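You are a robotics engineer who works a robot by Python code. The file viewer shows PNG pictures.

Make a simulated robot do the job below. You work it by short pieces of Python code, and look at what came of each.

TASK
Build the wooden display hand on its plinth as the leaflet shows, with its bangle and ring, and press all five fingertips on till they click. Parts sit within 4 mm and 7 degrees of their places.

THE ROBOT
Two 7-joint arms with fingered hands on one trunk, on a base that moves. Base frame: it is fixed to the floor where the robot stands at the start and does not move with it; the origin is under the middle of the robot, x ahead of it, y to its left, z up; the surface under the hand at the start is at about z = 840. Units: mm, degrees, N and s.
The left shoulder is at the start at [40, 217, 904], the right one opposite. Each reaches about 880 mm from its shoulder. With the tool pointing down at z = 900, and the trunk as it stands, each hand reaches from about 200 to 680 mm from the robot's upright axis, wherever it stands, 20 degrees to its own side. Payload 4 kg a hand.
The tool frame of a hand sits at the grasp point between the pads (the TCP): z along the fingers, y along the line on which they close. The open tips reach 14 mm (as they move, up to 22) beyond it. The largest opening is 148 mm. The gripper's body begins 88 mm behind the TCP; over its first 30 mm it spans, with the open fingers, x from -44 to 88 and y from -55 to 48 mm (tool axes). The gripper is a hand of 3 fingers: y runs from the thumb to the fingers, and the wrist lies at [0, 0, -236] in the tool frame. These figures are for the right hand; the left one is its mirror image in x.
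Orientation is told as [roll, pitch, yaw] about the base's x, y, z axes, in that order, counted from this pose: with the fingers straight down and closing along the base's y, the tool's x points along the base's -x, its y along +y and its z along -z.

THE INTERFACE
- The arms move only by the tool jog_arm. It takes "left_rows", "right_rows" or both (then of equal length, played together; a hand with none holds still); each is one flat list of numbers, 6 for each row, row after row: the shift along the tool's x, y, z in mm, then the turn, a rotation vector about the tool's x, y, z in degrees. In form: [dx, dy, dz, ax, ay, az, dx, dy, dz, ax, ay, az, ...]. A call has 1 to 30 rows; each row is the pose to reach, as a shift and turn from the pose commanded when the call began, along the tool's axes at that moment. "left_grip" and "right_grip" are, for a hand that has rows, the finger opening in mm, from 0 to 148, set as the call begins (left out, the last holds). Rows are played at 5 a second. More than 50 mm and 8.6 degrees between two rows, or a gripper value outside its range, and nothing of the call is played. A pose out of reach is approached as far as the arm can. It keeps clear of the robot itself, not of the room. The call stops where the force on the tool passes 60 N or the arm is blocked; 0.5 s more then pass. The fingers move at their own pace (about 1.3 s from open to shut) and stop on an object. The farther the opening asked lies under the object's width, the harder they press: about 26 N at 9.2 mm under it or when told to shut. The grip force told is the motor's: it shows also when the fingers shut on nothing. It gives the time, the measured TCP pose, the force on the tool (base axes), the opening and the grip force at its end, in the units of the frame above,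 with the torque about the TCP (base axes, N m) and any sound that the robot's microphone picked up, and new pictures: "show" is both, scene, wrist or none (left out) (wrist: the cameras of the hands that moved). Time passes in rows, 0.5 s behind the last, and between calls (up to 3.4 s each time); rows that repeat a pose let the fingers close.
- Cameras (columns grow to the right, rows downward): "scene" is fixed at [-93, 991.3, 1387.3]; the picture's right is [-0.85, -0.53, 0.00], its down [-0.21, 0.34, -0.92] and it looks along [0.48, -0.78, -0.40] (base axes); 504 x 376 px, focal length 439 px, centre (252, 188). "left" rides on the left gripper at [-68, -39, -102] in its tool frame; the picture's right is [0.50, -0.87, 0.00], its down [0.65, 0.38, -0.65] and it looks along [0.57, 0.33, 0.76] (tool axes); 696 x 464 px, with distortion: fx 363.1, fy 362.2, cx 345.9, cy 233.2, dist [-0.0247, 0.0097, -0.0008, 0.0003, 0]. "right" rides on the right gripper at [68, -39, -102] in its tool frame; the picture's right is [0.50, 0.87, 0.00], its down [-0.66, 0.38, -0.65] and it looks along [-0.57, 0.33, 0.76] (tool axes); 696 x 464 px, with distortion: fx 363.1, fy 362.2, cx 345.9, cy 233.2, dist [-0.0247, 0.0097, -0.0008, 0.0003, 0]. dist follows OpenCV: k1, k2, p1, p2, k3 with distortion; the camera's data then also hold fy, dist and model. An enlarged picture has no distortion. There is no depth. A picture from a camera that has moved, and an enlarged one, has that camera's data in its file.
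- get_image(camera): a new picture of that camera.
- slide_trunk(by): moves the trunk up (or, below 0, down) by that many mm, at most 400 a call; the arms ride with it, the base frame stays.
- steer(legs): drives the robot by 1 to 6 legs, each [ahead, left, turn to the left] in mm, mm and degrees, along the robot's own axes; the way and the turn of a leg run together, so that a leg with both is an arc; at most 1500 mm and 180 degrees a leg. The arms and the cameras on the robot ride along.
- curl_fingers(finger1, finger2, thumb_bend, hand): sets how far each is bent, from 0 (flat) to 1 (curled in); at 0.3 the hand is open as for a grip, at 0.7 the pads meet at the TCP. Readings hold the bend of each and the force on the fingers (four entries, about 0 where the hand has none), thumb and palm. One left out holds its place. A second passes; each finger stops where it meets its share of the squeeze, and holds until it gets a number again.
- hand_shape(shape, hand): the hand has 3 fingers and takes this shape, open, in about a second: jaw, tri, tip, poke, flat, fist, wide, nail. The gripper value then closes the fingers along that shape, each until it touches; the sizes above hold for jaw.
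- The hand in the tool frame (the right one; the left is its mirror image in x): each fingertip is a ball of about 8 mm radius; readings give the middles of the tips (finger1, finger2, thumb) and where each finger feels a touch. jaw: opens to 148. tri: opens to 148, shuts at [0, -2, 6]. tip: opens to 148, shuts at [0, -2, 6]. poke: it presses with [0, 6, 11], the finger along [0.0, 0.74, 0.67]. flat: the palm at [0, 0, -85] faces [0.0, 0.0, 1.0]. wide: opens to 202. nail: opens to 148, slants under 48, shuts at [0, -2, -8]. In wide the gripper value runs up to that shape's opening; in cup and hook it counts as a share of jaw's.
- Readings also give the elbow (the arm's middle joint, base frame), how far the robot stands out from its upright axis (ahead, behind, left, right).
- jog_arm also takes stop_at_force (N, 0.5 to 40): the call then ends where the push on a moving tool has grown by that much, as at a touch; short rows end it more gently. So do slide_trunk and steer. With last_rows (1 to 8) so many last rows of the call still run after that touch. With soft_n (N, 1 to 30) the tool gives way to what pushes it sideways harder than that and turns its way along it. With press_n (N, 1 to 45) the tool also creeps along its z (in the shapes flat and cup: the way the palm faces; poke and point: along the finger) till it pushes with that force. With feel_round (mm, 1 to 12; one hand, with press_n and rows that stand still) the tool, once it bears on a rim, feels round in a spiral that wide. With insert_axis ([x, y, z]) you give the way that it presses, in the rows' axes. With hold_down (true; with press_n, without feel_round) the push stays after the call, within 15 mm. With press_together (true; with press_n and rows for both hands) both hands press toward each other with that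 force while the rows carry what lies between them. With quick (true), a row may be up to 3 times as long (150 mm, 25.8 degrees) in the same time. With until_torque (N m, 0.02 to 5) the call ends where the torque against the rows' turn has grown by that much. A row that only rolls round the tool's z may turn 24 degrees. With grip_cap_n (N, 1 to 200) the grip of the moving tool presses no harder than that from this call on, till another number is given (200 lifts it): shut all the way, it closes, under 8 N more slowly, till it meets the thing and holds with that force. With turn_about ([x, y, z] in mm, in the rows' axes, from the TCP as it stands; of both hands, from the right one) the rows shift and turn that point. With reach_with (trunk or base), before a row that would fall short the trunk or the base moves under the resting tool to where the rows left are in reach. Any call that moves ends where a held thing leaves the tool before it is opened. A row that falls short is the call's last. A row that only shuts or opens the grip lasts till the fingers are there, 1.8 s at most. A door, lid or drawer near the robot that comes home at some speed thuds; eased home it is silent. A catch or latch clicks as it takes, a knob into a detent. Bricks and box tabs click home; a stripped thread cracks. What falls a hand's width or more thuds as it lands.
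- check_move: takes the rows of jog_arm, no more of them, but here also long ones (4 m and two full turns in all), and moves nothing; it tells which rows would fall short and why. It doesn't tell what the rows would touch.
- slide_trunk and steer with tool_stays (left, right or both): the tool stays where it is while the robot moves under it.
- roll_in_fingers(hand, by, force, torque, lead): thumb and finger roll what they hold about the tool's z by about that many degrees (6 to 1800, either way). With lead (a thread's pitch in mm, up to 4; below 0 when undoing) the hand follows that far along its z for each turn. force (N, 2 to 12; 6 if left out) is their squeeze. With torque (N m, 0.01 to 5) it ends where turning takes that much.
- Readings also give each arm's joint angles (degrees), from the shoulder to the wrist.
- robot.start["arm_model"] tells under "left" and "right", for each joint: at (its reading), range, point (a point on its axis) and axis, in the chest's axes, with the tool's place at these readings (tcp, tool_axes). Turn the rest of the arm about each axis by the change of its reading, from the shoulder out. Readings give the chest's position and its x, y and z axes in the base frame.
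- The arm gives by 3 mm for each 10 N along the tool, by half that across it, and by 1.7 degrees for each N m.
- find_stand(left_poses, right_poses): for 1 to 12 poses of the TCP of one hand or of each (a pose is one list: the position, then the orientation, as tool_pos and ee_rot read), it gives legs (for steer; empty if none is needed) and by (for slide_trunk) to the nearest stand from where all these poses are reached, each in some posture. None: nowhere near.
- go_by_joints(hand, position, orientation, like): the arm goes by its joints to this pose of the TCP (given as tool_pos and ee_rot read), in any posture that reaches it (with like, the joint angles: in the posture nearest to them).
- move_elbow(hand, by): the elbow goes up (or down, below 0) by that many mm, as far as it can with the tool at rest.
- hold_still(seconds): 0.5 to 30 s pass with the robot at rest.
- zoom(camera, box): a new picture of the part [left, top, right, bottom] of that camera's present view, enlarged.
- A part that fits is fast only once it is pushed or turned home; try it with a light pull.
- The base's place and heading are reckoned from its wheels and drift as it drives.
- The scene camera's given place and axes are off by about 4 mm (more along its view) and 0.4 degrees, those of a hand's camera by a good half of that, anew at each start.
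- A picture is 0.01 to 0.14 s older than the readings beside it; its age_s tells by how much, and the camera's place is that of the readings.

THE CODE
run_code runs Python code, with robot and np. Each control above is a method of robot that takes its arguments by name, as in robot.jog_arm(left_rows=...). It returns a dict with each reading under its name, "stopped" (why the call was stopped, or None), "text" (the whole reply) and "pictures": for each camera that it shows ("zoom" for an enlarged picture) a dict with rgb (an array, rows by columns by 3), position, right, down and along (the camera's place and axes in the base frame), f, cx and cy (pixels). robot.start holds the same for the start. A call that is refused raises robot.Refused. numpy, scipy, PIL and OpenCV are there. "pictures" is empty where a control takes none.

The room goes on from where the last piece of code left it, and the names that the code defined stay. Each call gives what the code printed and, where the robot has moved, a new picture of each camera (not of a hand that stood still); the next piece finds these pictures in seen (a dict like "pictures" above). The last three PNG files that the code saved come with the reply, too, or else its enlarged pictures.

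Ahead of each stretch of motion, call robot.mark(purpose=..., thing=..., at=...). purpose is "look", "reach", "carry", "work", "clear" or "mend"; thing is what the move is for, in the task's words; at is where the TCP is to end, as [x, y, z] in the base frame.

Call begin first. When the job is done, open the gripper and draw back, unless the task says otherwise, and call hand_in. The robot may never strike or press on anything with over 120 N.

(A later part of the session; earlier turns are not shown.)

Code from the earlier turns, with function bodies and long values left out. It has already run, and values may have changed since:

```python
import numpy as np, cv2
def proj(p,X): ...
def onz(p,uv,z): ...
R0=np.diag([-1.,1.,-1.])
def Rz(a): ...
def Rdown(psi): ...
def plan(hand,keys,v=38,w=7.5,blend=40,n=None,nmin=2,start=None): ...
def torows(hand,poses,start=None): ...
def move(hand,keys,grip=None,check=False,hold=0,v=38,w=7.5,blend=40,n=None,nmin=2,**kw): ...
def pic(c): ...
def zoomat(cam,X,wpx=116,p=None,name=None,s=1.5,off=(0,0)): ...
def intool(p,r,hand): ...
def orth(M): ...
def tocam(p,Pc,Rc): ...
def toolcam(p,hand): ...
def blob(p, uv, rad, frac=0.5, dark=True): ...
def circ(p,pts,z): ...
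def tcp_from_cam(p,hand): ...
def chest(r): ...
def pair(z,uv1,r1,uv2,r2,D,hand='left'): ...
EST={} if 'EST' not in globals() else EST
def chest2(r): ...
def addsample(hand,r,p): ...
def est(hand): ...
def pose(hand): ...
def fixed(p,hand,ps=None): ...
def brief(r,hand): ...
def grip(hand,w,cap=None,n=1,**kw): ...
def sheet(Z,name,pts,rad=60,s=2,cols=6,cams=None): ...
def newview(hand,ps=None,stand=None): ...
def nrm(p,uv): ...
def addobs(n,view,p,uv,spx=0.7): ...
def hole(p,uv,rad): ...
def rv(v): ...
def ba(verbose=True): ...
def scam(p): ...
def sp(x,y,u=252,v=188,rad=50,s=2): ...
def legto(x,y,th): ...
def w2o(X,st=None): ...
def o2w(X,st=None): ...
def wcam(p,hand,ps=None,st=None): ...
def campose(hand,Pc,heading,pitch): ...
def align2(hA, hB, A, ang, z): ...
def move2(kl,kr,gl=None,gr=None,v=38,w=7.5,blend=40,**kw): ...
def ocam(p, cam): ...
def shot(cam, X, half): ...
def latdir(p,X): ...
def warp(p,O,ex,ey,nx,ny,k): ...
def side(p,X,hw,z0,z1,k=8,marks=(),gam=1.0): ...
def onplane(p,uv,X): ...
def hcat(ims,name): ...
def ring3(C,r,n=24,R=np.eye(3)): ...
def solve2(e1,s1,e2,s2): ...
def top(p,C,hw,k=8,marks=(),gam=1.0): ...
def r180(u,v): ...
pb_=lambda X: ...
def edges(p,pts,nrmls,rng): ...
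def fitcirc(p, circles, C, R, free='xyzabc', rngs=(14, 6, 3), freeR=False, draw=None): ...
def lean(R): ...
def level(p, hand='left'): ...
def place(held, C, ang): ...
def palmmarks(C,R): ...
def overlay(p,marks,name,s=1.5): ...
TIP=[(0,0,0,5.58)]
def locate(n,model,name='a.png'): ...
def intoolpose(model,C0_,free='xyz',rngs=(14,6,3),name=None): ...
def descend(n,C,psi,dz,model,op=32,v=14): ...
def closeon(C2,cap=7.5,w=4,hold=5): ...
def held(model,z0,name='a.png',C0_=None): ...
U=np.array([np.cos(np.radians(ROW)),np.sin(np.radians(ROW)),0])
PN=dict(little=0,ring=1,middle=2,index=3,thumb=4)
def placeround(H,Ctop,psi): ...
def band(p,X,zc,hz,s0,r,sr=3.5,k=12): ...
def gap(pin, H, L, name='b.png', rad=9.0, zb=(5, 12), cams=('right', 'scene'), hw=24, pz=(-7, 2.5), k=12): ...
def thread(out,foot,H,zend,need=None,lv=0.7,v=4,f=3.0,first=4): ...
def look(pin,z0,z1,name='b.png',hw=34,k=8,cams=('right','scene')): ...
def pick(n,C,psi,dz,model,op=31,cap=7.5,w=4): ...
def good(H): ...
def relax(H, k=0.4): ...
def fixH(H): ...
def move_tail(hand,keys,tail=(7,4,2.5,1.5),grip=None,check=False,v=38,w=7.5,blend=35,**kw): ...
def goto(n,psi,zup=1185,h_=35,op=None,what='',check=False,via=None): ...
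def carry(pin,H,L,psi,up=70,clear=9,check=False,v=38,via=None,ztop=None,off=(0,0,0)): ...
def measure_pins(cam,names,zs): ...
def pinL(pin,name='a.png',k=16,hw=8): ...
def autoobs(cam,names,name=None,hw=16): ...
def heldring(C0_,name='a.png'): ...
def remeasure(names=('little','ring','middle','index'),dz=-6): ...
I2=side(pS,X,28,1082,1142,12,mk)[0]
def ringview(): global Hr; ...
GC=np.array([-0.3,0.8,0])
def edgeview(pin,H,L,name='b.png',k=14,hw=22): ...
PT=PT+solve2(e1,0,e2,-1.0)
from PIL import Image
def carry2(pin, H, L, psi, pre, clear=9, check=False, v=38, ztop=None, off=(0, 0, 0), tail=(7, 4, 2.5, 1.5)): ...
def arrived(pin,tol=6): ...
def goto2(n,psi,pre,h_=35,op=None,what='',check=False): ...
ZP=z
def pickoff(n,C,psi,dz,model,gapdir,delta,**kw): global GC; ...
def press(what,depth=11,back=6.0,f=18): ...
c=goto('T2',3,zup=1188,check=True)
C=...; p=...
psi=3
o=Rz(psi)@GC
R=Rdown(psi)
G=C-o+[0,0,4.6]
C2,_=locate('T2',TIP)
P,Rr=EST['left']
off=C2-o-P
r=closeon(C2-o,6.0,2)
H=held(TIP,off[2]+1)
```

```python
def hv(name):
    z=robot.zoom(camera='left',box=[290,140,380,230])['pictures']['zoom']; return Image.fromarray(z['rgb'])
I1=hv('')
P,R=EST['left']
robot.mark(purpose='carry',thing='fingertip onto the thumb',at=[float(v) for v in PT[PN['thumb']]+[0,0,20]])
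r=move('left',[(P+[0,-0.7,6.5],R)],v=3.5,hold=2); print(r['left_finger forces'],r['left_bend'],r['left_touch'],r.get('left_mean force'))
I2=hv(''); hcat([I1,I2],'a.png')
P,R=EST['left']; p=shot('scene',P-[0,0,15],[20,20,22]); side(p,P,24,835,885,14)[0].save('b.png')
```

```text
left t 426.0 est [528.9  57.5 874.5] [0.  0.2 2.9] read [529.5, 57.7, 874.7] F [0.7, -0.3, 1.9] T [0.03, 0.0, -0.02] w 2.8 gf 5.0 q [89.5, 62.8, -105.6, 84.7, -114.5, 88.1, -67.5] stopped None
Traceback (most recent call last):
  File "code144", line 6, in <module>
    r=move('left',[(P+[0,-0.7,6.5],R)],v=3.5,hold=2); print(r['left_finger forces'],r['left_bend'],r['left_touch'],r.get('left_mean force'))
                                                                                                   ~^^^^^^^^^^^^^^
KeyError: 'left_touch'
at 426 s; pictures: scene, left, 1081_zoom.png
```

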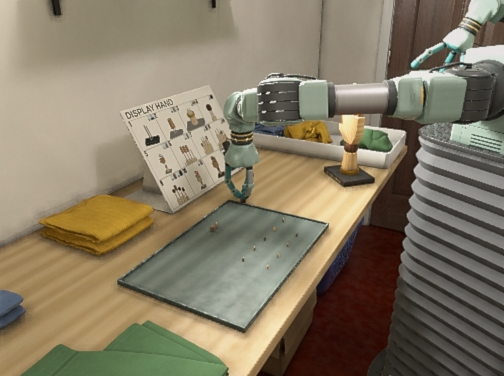

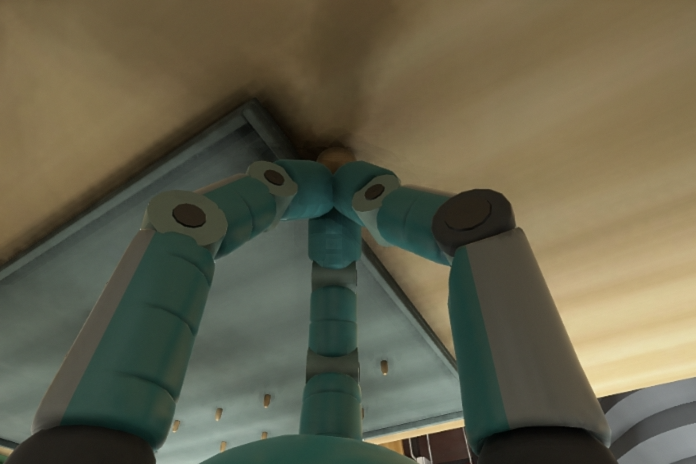

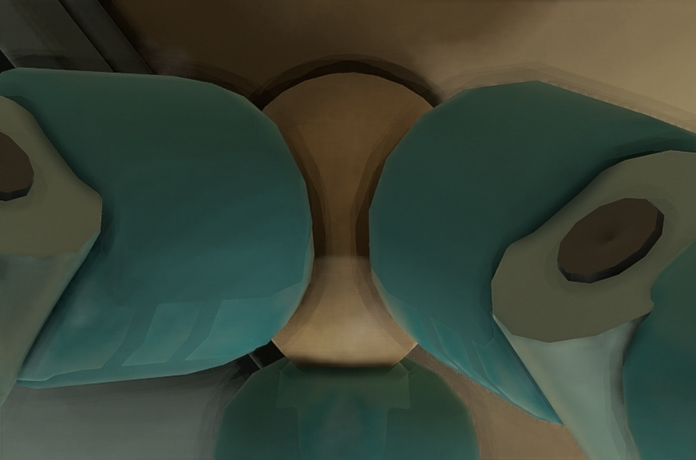

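```python
away=np.array([np.cos(np.radians(-86.5)),np.sin(np.radians(-86.5)),0]); R=Rdown(3); o=Rz(3)@GC
robot.mark(purpose='mend',thing='fingertip for the thumb, gripped lower after the fingers slid off',at=[float(v) for v in C2-o+7.8*away])
r=grip('left',24)
C2,_=locate('T2',TIP); P,Rr=EST['left']; off=C2-o-P; print('part minus grasp centre',off.round(2))
```

```text
left t 427.0 est [528.8  57.7 873.4] [0.  0.3 2.9] read [529.1, 57.3, 873.3] F [-0.2, 0.1, 1.0] T [0.03, 0.0, 0.0] w 22.2 gf 0.0 q [89.4, 62.8, -105.6, 84.7, -114.5, 88.0, -67.4] stopped None
   tips [[-16.9, 9.5, 5.2], [16.5, 10.1, 5.8], [0.5, -20.4, 6.5]] [0.1, 0.1, 0.0, 0.0, 0.1, 0.1] [0.64, 0.63, 0.64]
T2 at [528.37  57.32 863.19] vs map [ 0.1  -2.16  0.  ] res 0.22
part minus grasp centre [ -0.1   -1.2  -10.25]
at 427 s; pictures: scene, left, a.png
```

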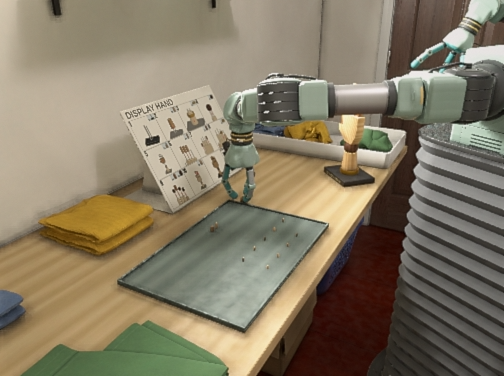

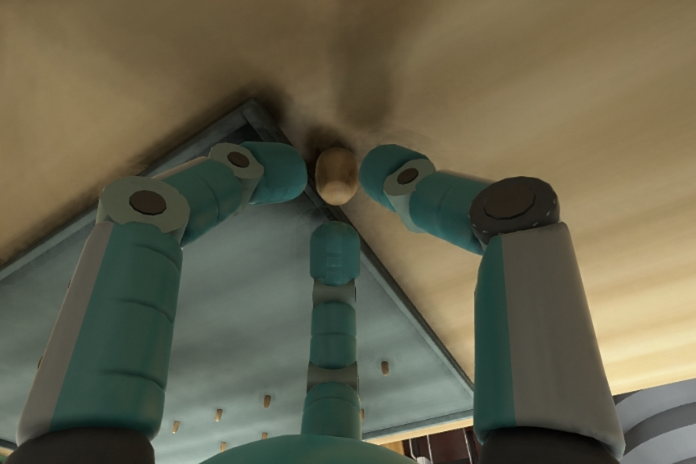

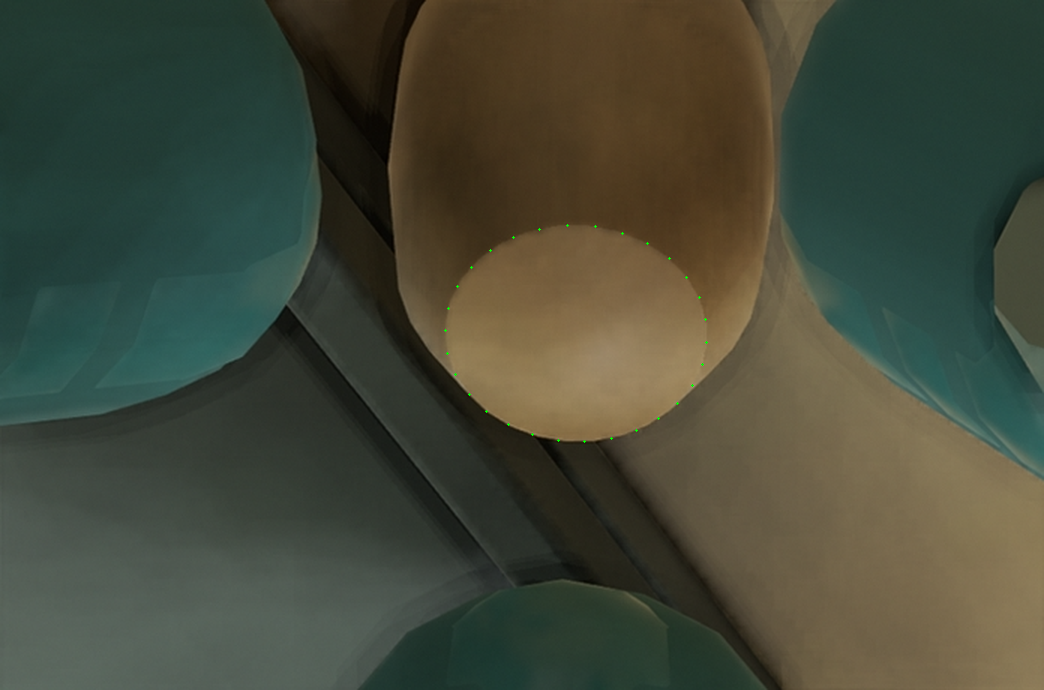

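```python
P,Rr=EST['left']; G=C2-o+6.3*away; G[2]=863.0
r=move('left',[(np.r_[G[:2],869],R),(G,R)],v=3.5,blend=3,stop_at_force=3); print(r['left_finger forces'])
C3,_=locate('T2',TIP); P,Rr=EST['left']; off=C3-o-P; print('part minus grasp centre',off.round(2),'delta',-off@away)
z=robot.zoom(camera='left',box=[250,130,420,280])['pictures']['zoom']; Image.fromarray(z['rgb']).save('b.png')
```

```text
left t 428.8 est [529.5  50.1 864.2] [-0.2 -0.4  2.8] read [530.0, 49.2, 864.6] F [-0.3, -0.4, 1.5] T [0.02, 0.01, 0.02] w 22.3 gf 0.0 q [88.0, 62.1, -105.2, 85.0, -114.9, 86.1, -65.4] stopped None
[0.0, 0.0, 0.1, 0.1, 0.0, 0.0]
T2 at [528.94  57.09 863.19] vs map [ 0.67 -2.39  0.  ] res 0.27
part minus grasp centre [-0.2   6.23 -1.06] delta 6.2290504832439195
at 429 s; pictures: scene, left, a.png, b.png
```

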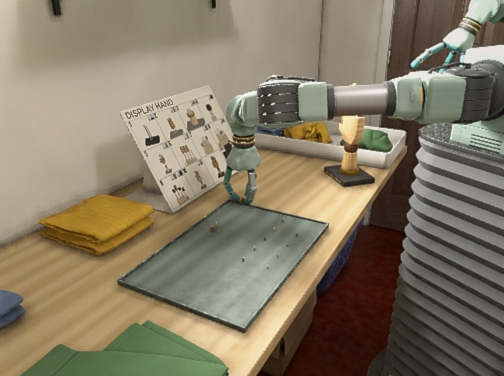

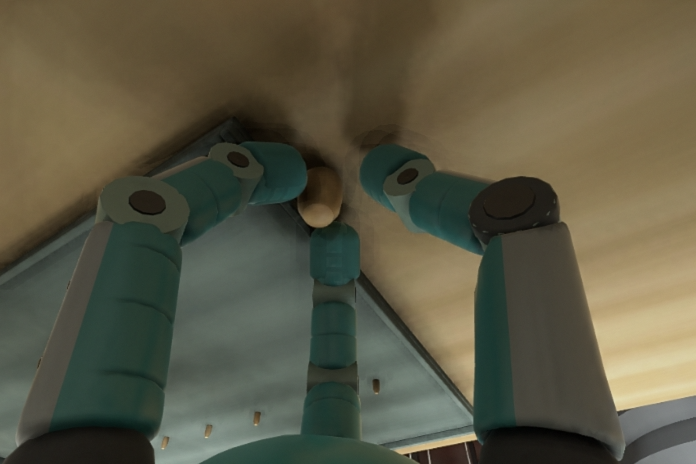

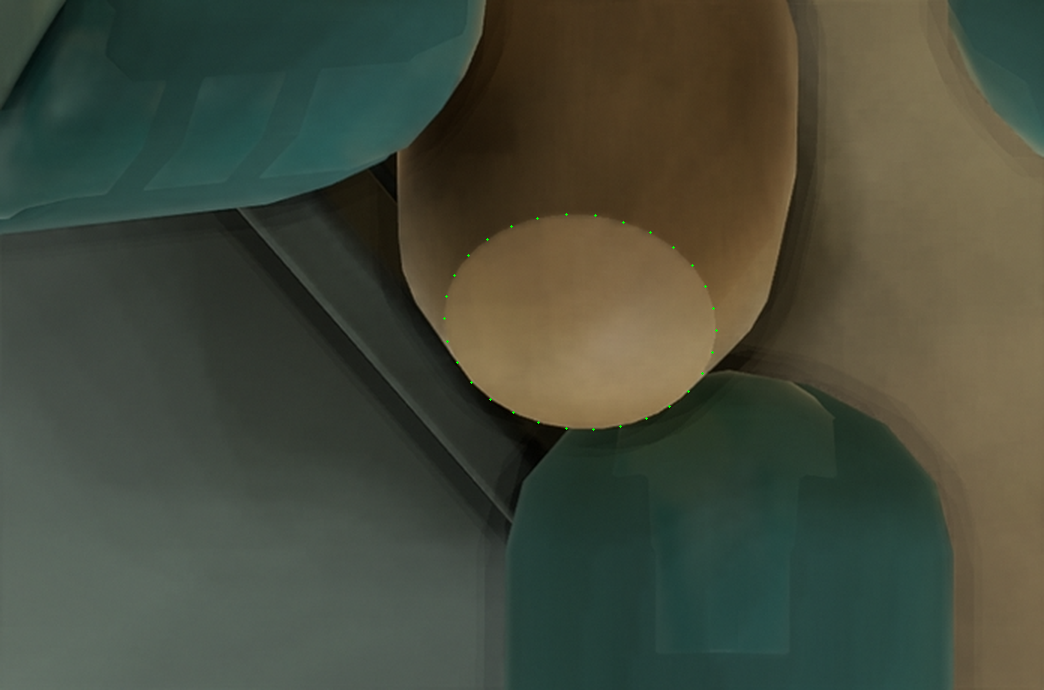

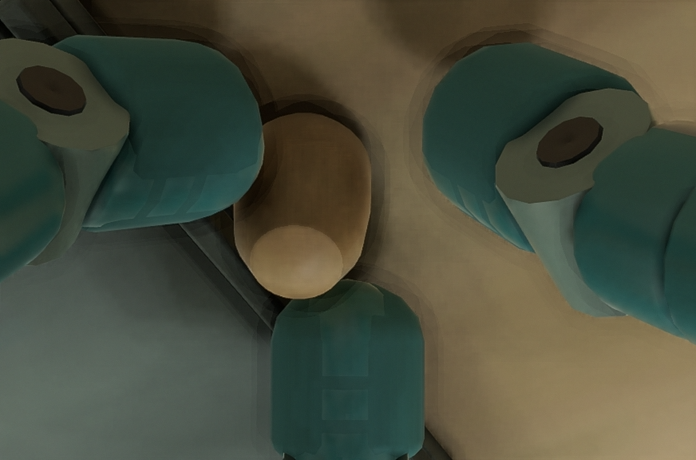

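```python
P,Rr=EST['left']
r=move('left',[(P+[0,0.2,-1.6],R)],n=1,hold=6,grip=4,grip_cap_n=7); print('   ',r['left_fingertips'],r['left_finger forces'],r['left_bend'],r.get('left_touch'),r.get('left_mean force'))
P,Rr=EST['left']; c0=R0@Rr.T@(C3-P); print(c0)
H=held(TIP,c0[2]+1,C0_=c0*[1,0.7,1]+[0,0,0.5])
z=robot.zoom(camera='left',box=[250,130,420,280])['pictures']['zoom']; Image.fromarray(z['rgb']).save('b.png')
```

```text
left t 430.2 est [529.1  50.6 862.8] [ 0.3 -0.1  3.4] read [528.8, 49.1, 863.1] F [-0.5, -0.1, -0.4] T [0.0, 0.05, -0.03] w 14.6 gf 6.9 q [87.9, 61.8, -105.4, 84.6, -115.0, 86.5, -65.1] stopped None
    [[-13.7, 6.7, 4.9], [14.2, 5.0, 4.7], [-0.1, -10.2, 4.2]] [5.3, 5.1, 0.0, 0.1, 2.4, 0.0] [0.67, 0.67, 0.67] [[-7.8, 5.7, 4.5], [7.7, 5.7, 6.0], [-0.5, -4.1, 5.0]] [0.11, 0.02, -0.18]
[0.248 6.475 0.309]
held top [0.05 4.92 1.27] lean [-0.66  3.4 ] res 0.08
at 430 s; pictures: scene, left, a.png, b.png
```

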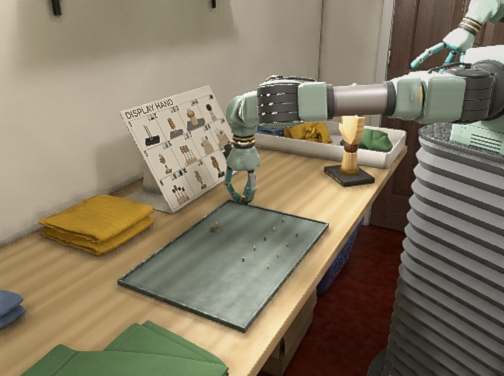

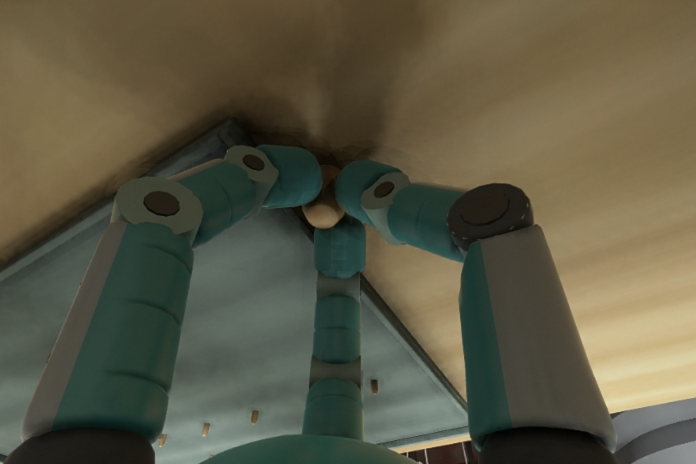

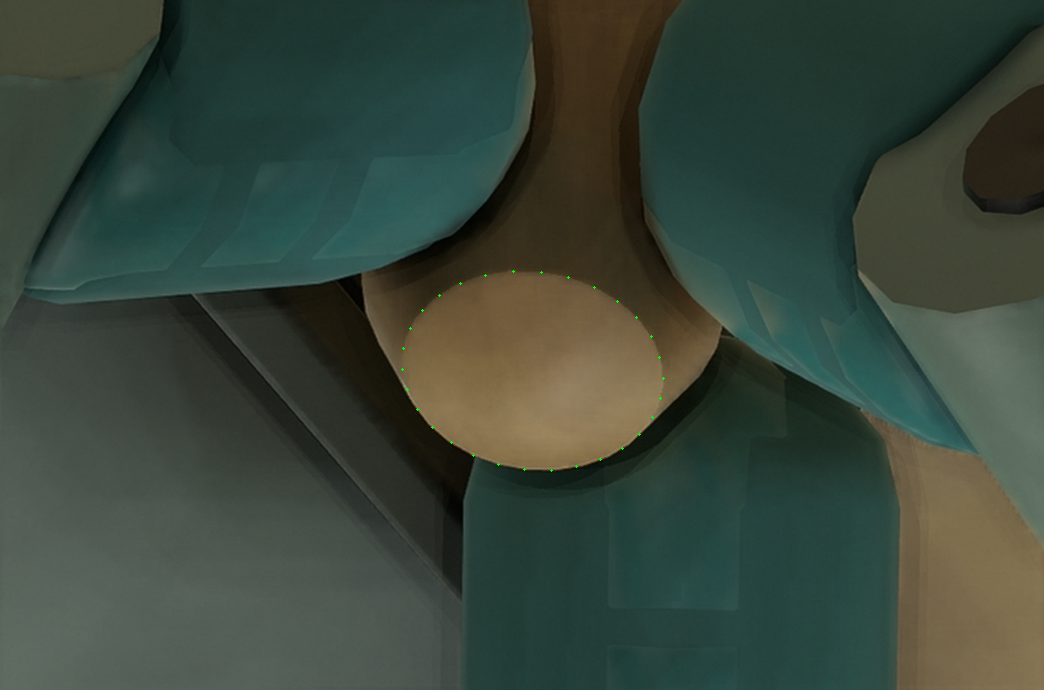

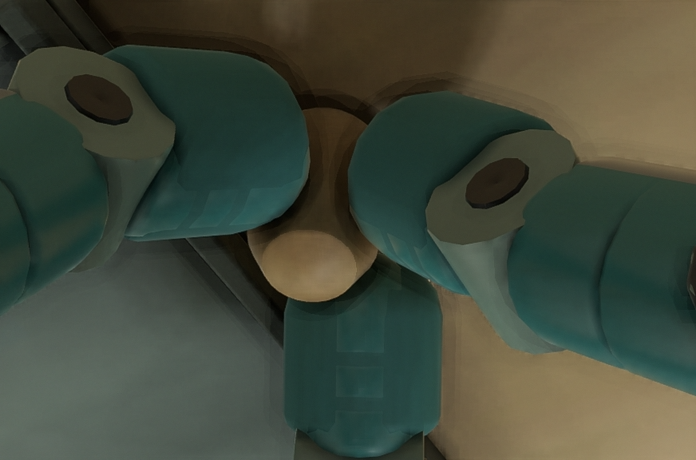

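```python
P,Rr=EST['left']
robot.mark(purpose='carry',thing='fingertip onto the thumb',at=[float(v) for v in PT[PN['thumb']]+[0,0,20]])
r=move('left',[(P+[0,-1.0,7],R)],v=4,hold=2); print('   ',r['left_fingertips'],r['left_finger forces'],r['left_bend'],r.get('left_touch'))
H2=held(TIP,H[0][2],C0_=H[0])
```

```text
left t 431.5 est [528.6  49.3 869.6] [-0.5  0.2  2.9] read [528.1, 48.6, 869.5] F [0.5, -0.5, 0.4] T [-0.01, -0.01, -0.03] w 14.5 gf 6.5 q [88.6, 62.1, -105.1, 84.7, -114.3, 87.2, -66.3] stopped None
    [[-13.7, 6.7, 4.9], [13.7, 6.2, 5.3], [-0.1, -10.2, 4.2]] [6.1, 6.2, 0.0, 0.0, 2.0, 0.0] [0.67, 0.67, 0.67] [[-8.3, 6.0, 6.1], [8.6, 5.9, 5.9], [0.5, -2.9, 5.2]]
held top [0.16 5.18 1.25] lean [-0.13  3.67] res 0.14
at 432 s; pictures: scene, left, a.png
```

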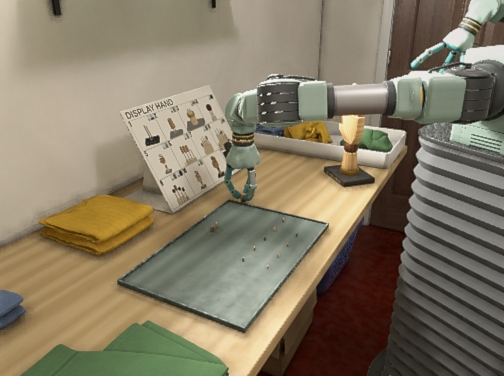

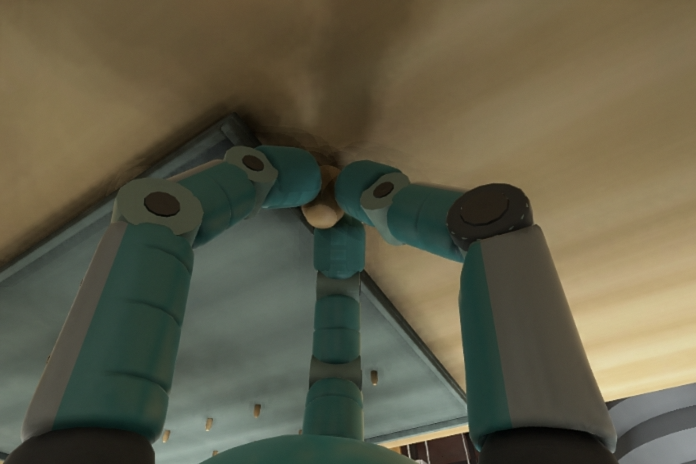

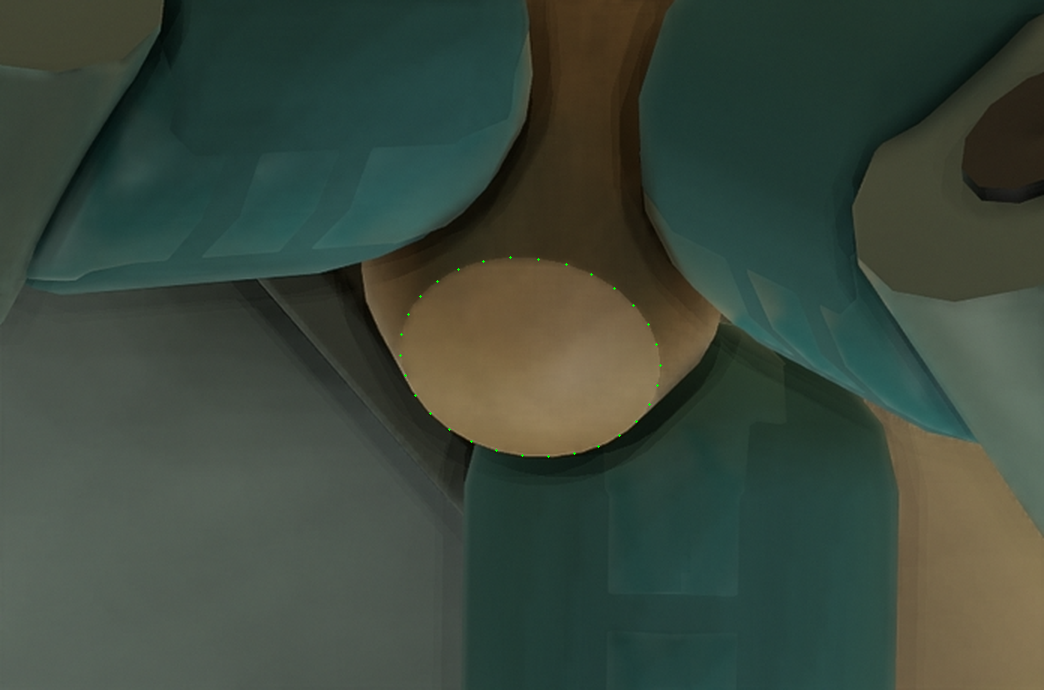

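```python
P,Rr=EST['left']; Hr=fixH(H2); pre=[(P+[0,-4,65],0)]
kw=dict(ztop=1141,off=2.5*U,clear=14)
c=carry2('thumb',Hr,23,50,pre,check=True,**kw)
if 'every row' in c['text']:
    r=carry2('thumb',Hr,23,50,pre,tail=(20,15,11,8,5,3,1.5),**kw)
    if arrived('thumb',14):
        H=fixH(held(TIP,H2[0][2],C0_=H2[0])); out,foot=edgeview('thumb',H,23)
```

```text
20 rows: every row is in reach
left fingertips at the last pose, as now bent (base frame): [[402.0, -313.0, 1047.0], [384.0, -334.0, 1047.0], [405.0, -334.0, 1047.0]]
left t 437.8 est [ 396.7 -327.6 1077.2] [ 3.7 -0.2 49.9] read [397.1, -328.4, 1077.6] F [0.2, 0.9, 0.2] T [0.02, 0.02, 0.0] w 14.0 gf 7.3 q [104.5, 15.2, -92.3, 78.8, -114.6, 119.4, 7.2] stopped None
   aim [ 396.2 -326.4 1078.7] off [ 0.6 -1.2 -1.5] elbow [361.7, -60.9, 1288.5]
    [6.3, 6.2, 0.0, 0.0, 1.1, 0.0]
held top [0.15 5.14 1.27] lean [-0.76  2.51] res 0.12
right pin -2.38 r 2.45 at px 275 model part 3.19
scene pin 0.18 r 2.75 at px 934 model part -1.48
foot [ 392.8 -323.6 1054.5] over tip by 12.5 lean [ 0.3  -1.53]
at 438 s; pictures: scene, left, a.png, b.png
```

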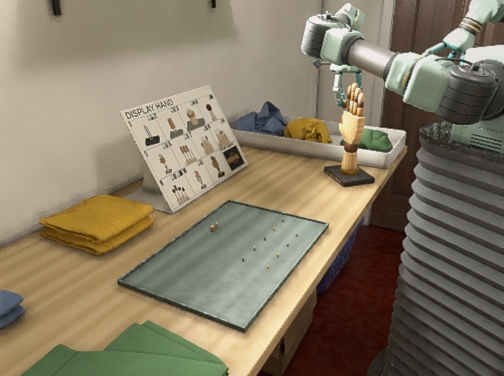

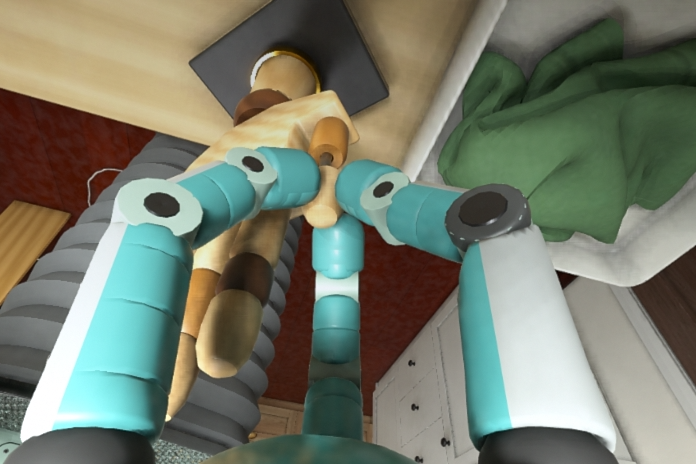

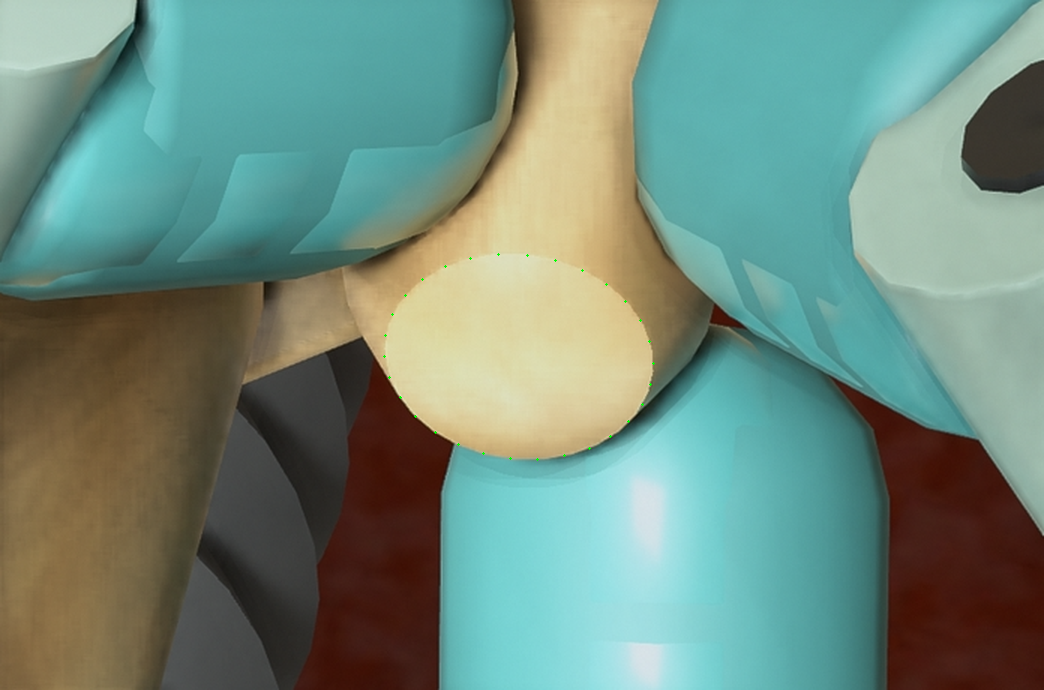

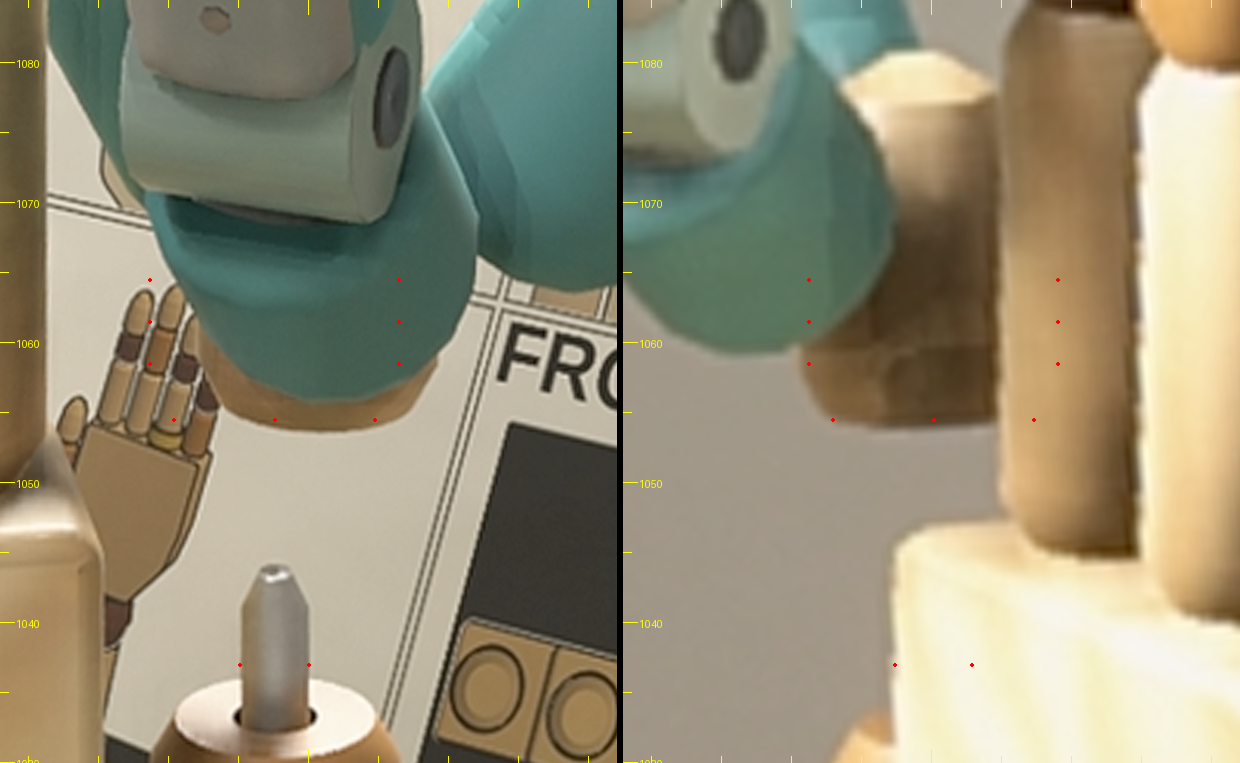

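```python
X=PT[PN['thumb']]
def thumbviews(name='a.png'):
    p=shot('scene',[X[0],X[1],1045],[14,14,32]); I1=side(p,X,18,1012,1072,14)[0]
    q=shot('left',[X[0],X[1],1050],[14,14,26]); e,d=latdir(q,X); print('left e',e.round(2),[o_[0].round(2) for o_ in out])
    I2=side(q,X,18,1012,1072,14)[0]; hcat([I1,I2],name); return e
eL=thumbviews()
```

```text
left e [-0.14  0.99  0.  ] [array([ 0.63, -0.78,  0.  ]), array([-0.94, -0.35,  0.  ])]
at 438 s; pictures: a.png
```

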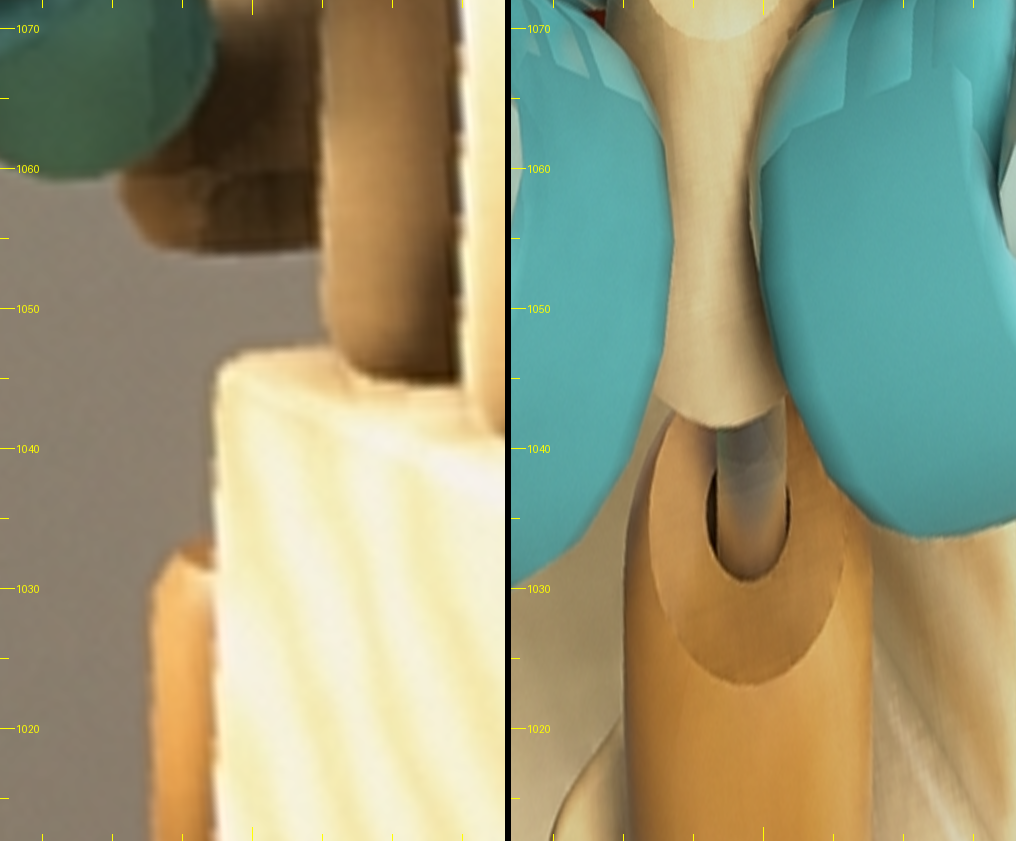

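```python
r=thread(out,foot,H,1059.5,need=[-3.0,1.9],first=5,v=2.5,f=3,lv=0.4); print(r['left_finger forces'],r.get('left_touch'))
look('thumb',1015,1075,hw=26,k=11); thumbviews()
```

```text
shift [-2.66  1.71  0.  ]
left t 440.5 est [ 394.5 -324.4 1060. ] [ 3.3 -0.1 50. ] read [395.0, -324.7, 1060.3] F [0.8, -0.9, 2.3] T [-0.05, -0.02, -0.01] w 13.4 gf 7.2 q [102.5, 16.3, -91.9, 81.5, -115.5, 117.5, 9.8] stopped None
[5.2, 5.4, 0.0, 0.1, 3.2, 0.0] [[-7.9, 5.5, 4.2], [7.3, 5.0, 5.4], [0.1, -3.5, 5.6]]
left e [-0.19  0.98  0.  ] [array([ 0.63, -0.78,  0.  ]), array([-0.94, -0.35,  0.  ])]
at 440 s; pictures: scene, left, b.png, a.png
```

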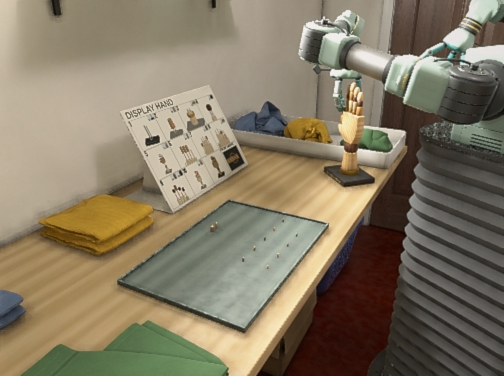

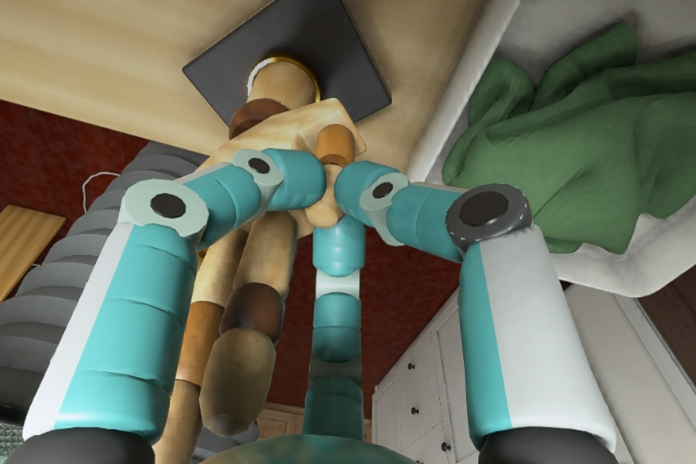

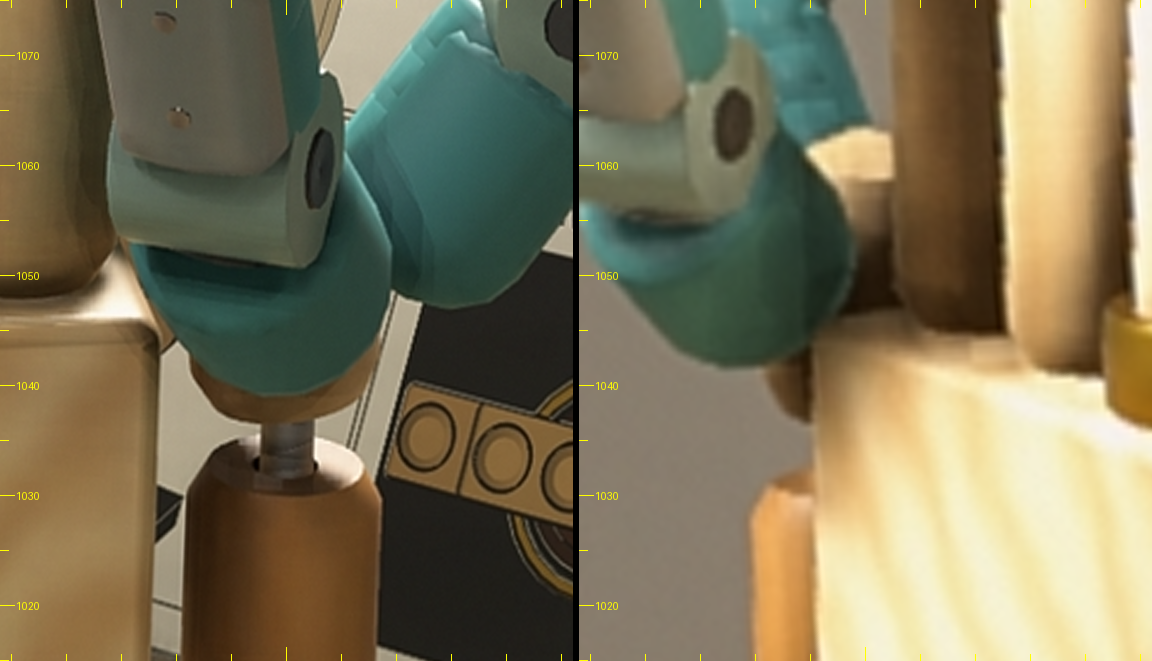

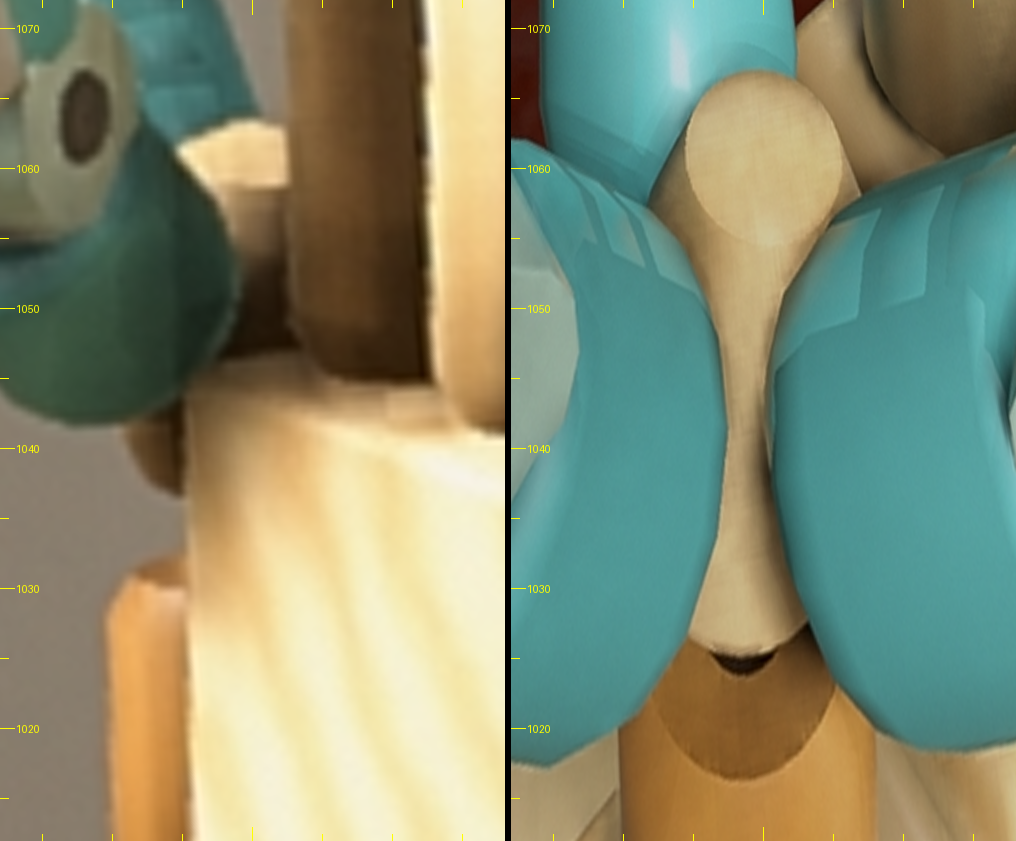

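```python
Xc=np.array([350,-287,1000.])
ims=[]
for cam in ('right','scene'):
    p=shot(cam,[Xc[0],Xc[1],995],[60,60,160]); ims.append(side(p,Xc,85,815,1155,3)[0])
hcat(ims,'a.png')
z=robot.zoom(camera='right',box=[340,45,490,150])['pictures']['zoom']; Image.fromarray(z['rgb']).save('c.png')
for uv,zz in (((95,210),858),((581,103),858),((576,349),858),((171,419),858)):
    print(uv,proj(z,onz(ZP,uv,zz)).round(1))
look('thumb',930,1075,hw=60,k=6,cams=('right',))
```

```text
(95, 210) [[ 95.3 208.3]]
(581, 103) [[581.5  99.8]]
(576, 349) [[577.3 346.4]]
(171, 419) [[172.  417.5]]
at 440 s; pictures: a.png, c.png, b.png
```

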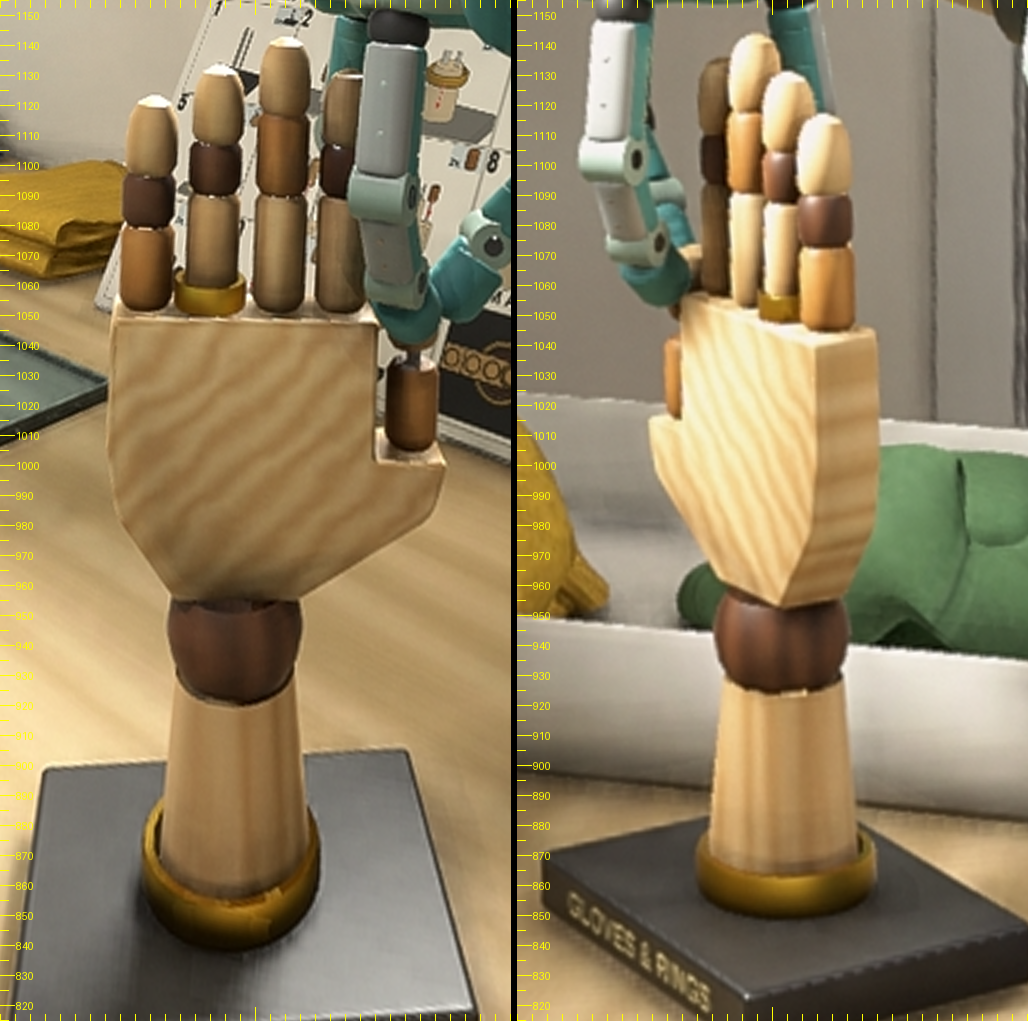

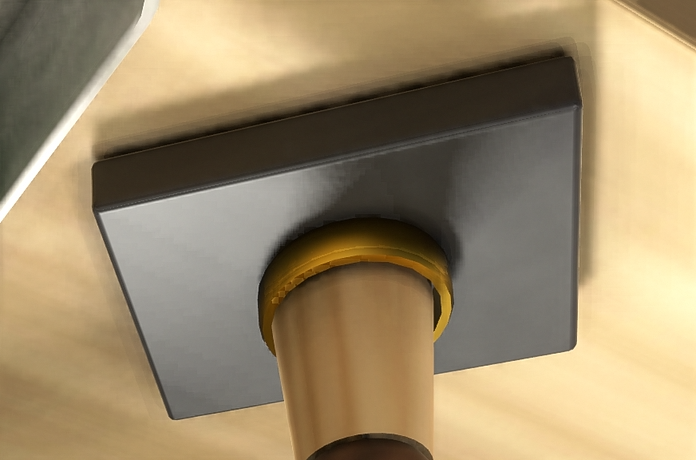

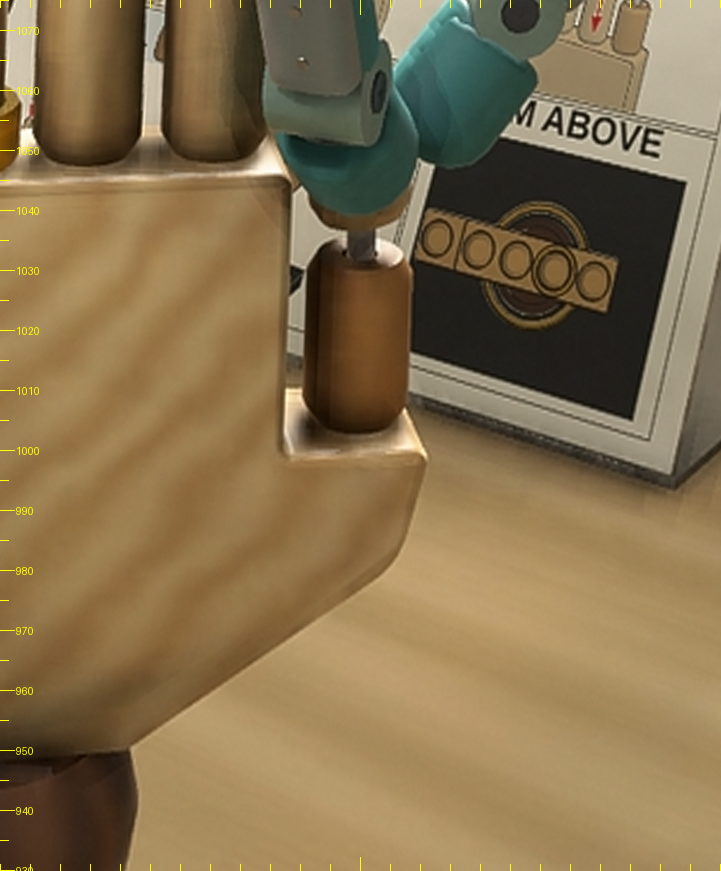

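```python
P,R=EST['left']; Pa=P.copy()
robot.mark(purpose='work',thing='thumb fingertip, pressed till it clicks',at=[float(v) for v in P-[0,0,5]])
r=move('left',[(P+1.0*U-[0,0,3],R),(P+1.0*U-[0,0,10.5],R)],v=1.4,blend=1,stop_at_force=16,grip=1,grip_cap_n=12); print('   ',r['left_finger forces'],r.get('left_touch'))
look('thumb',1015,1075,hw=26,k=11); eL=thumbviews()
```

```text
left t 442.8 est [ 395.8 -327.  1052. ] [ 3.2 -0.1 50. ] read [396.4, -327.5, 1051.7] F [1.2, -1.5, 8.9] T [0.0, 0.01, 0.02] w 13.0 gf 12.3 q [101.7, 16.0, -92.1, 81.1, -115.8, 116.7, 10.1] stopped None
   | heard: snap
    [12.3, 11.3, 0.0, 0.0, 7.7, 0.0] [[-7.2, 4.7, 4.7], [8.1, 5.4, 5.5], [-0.4, -4.3, 4.4]]
left e [-0.16  0.99  0.  ] [array([ 0.63, -0.78,  0.  ]), array([-0.94, -0.35,  0.  ])]
at 443 s; pictures: scene, left, b.png, a.png
```

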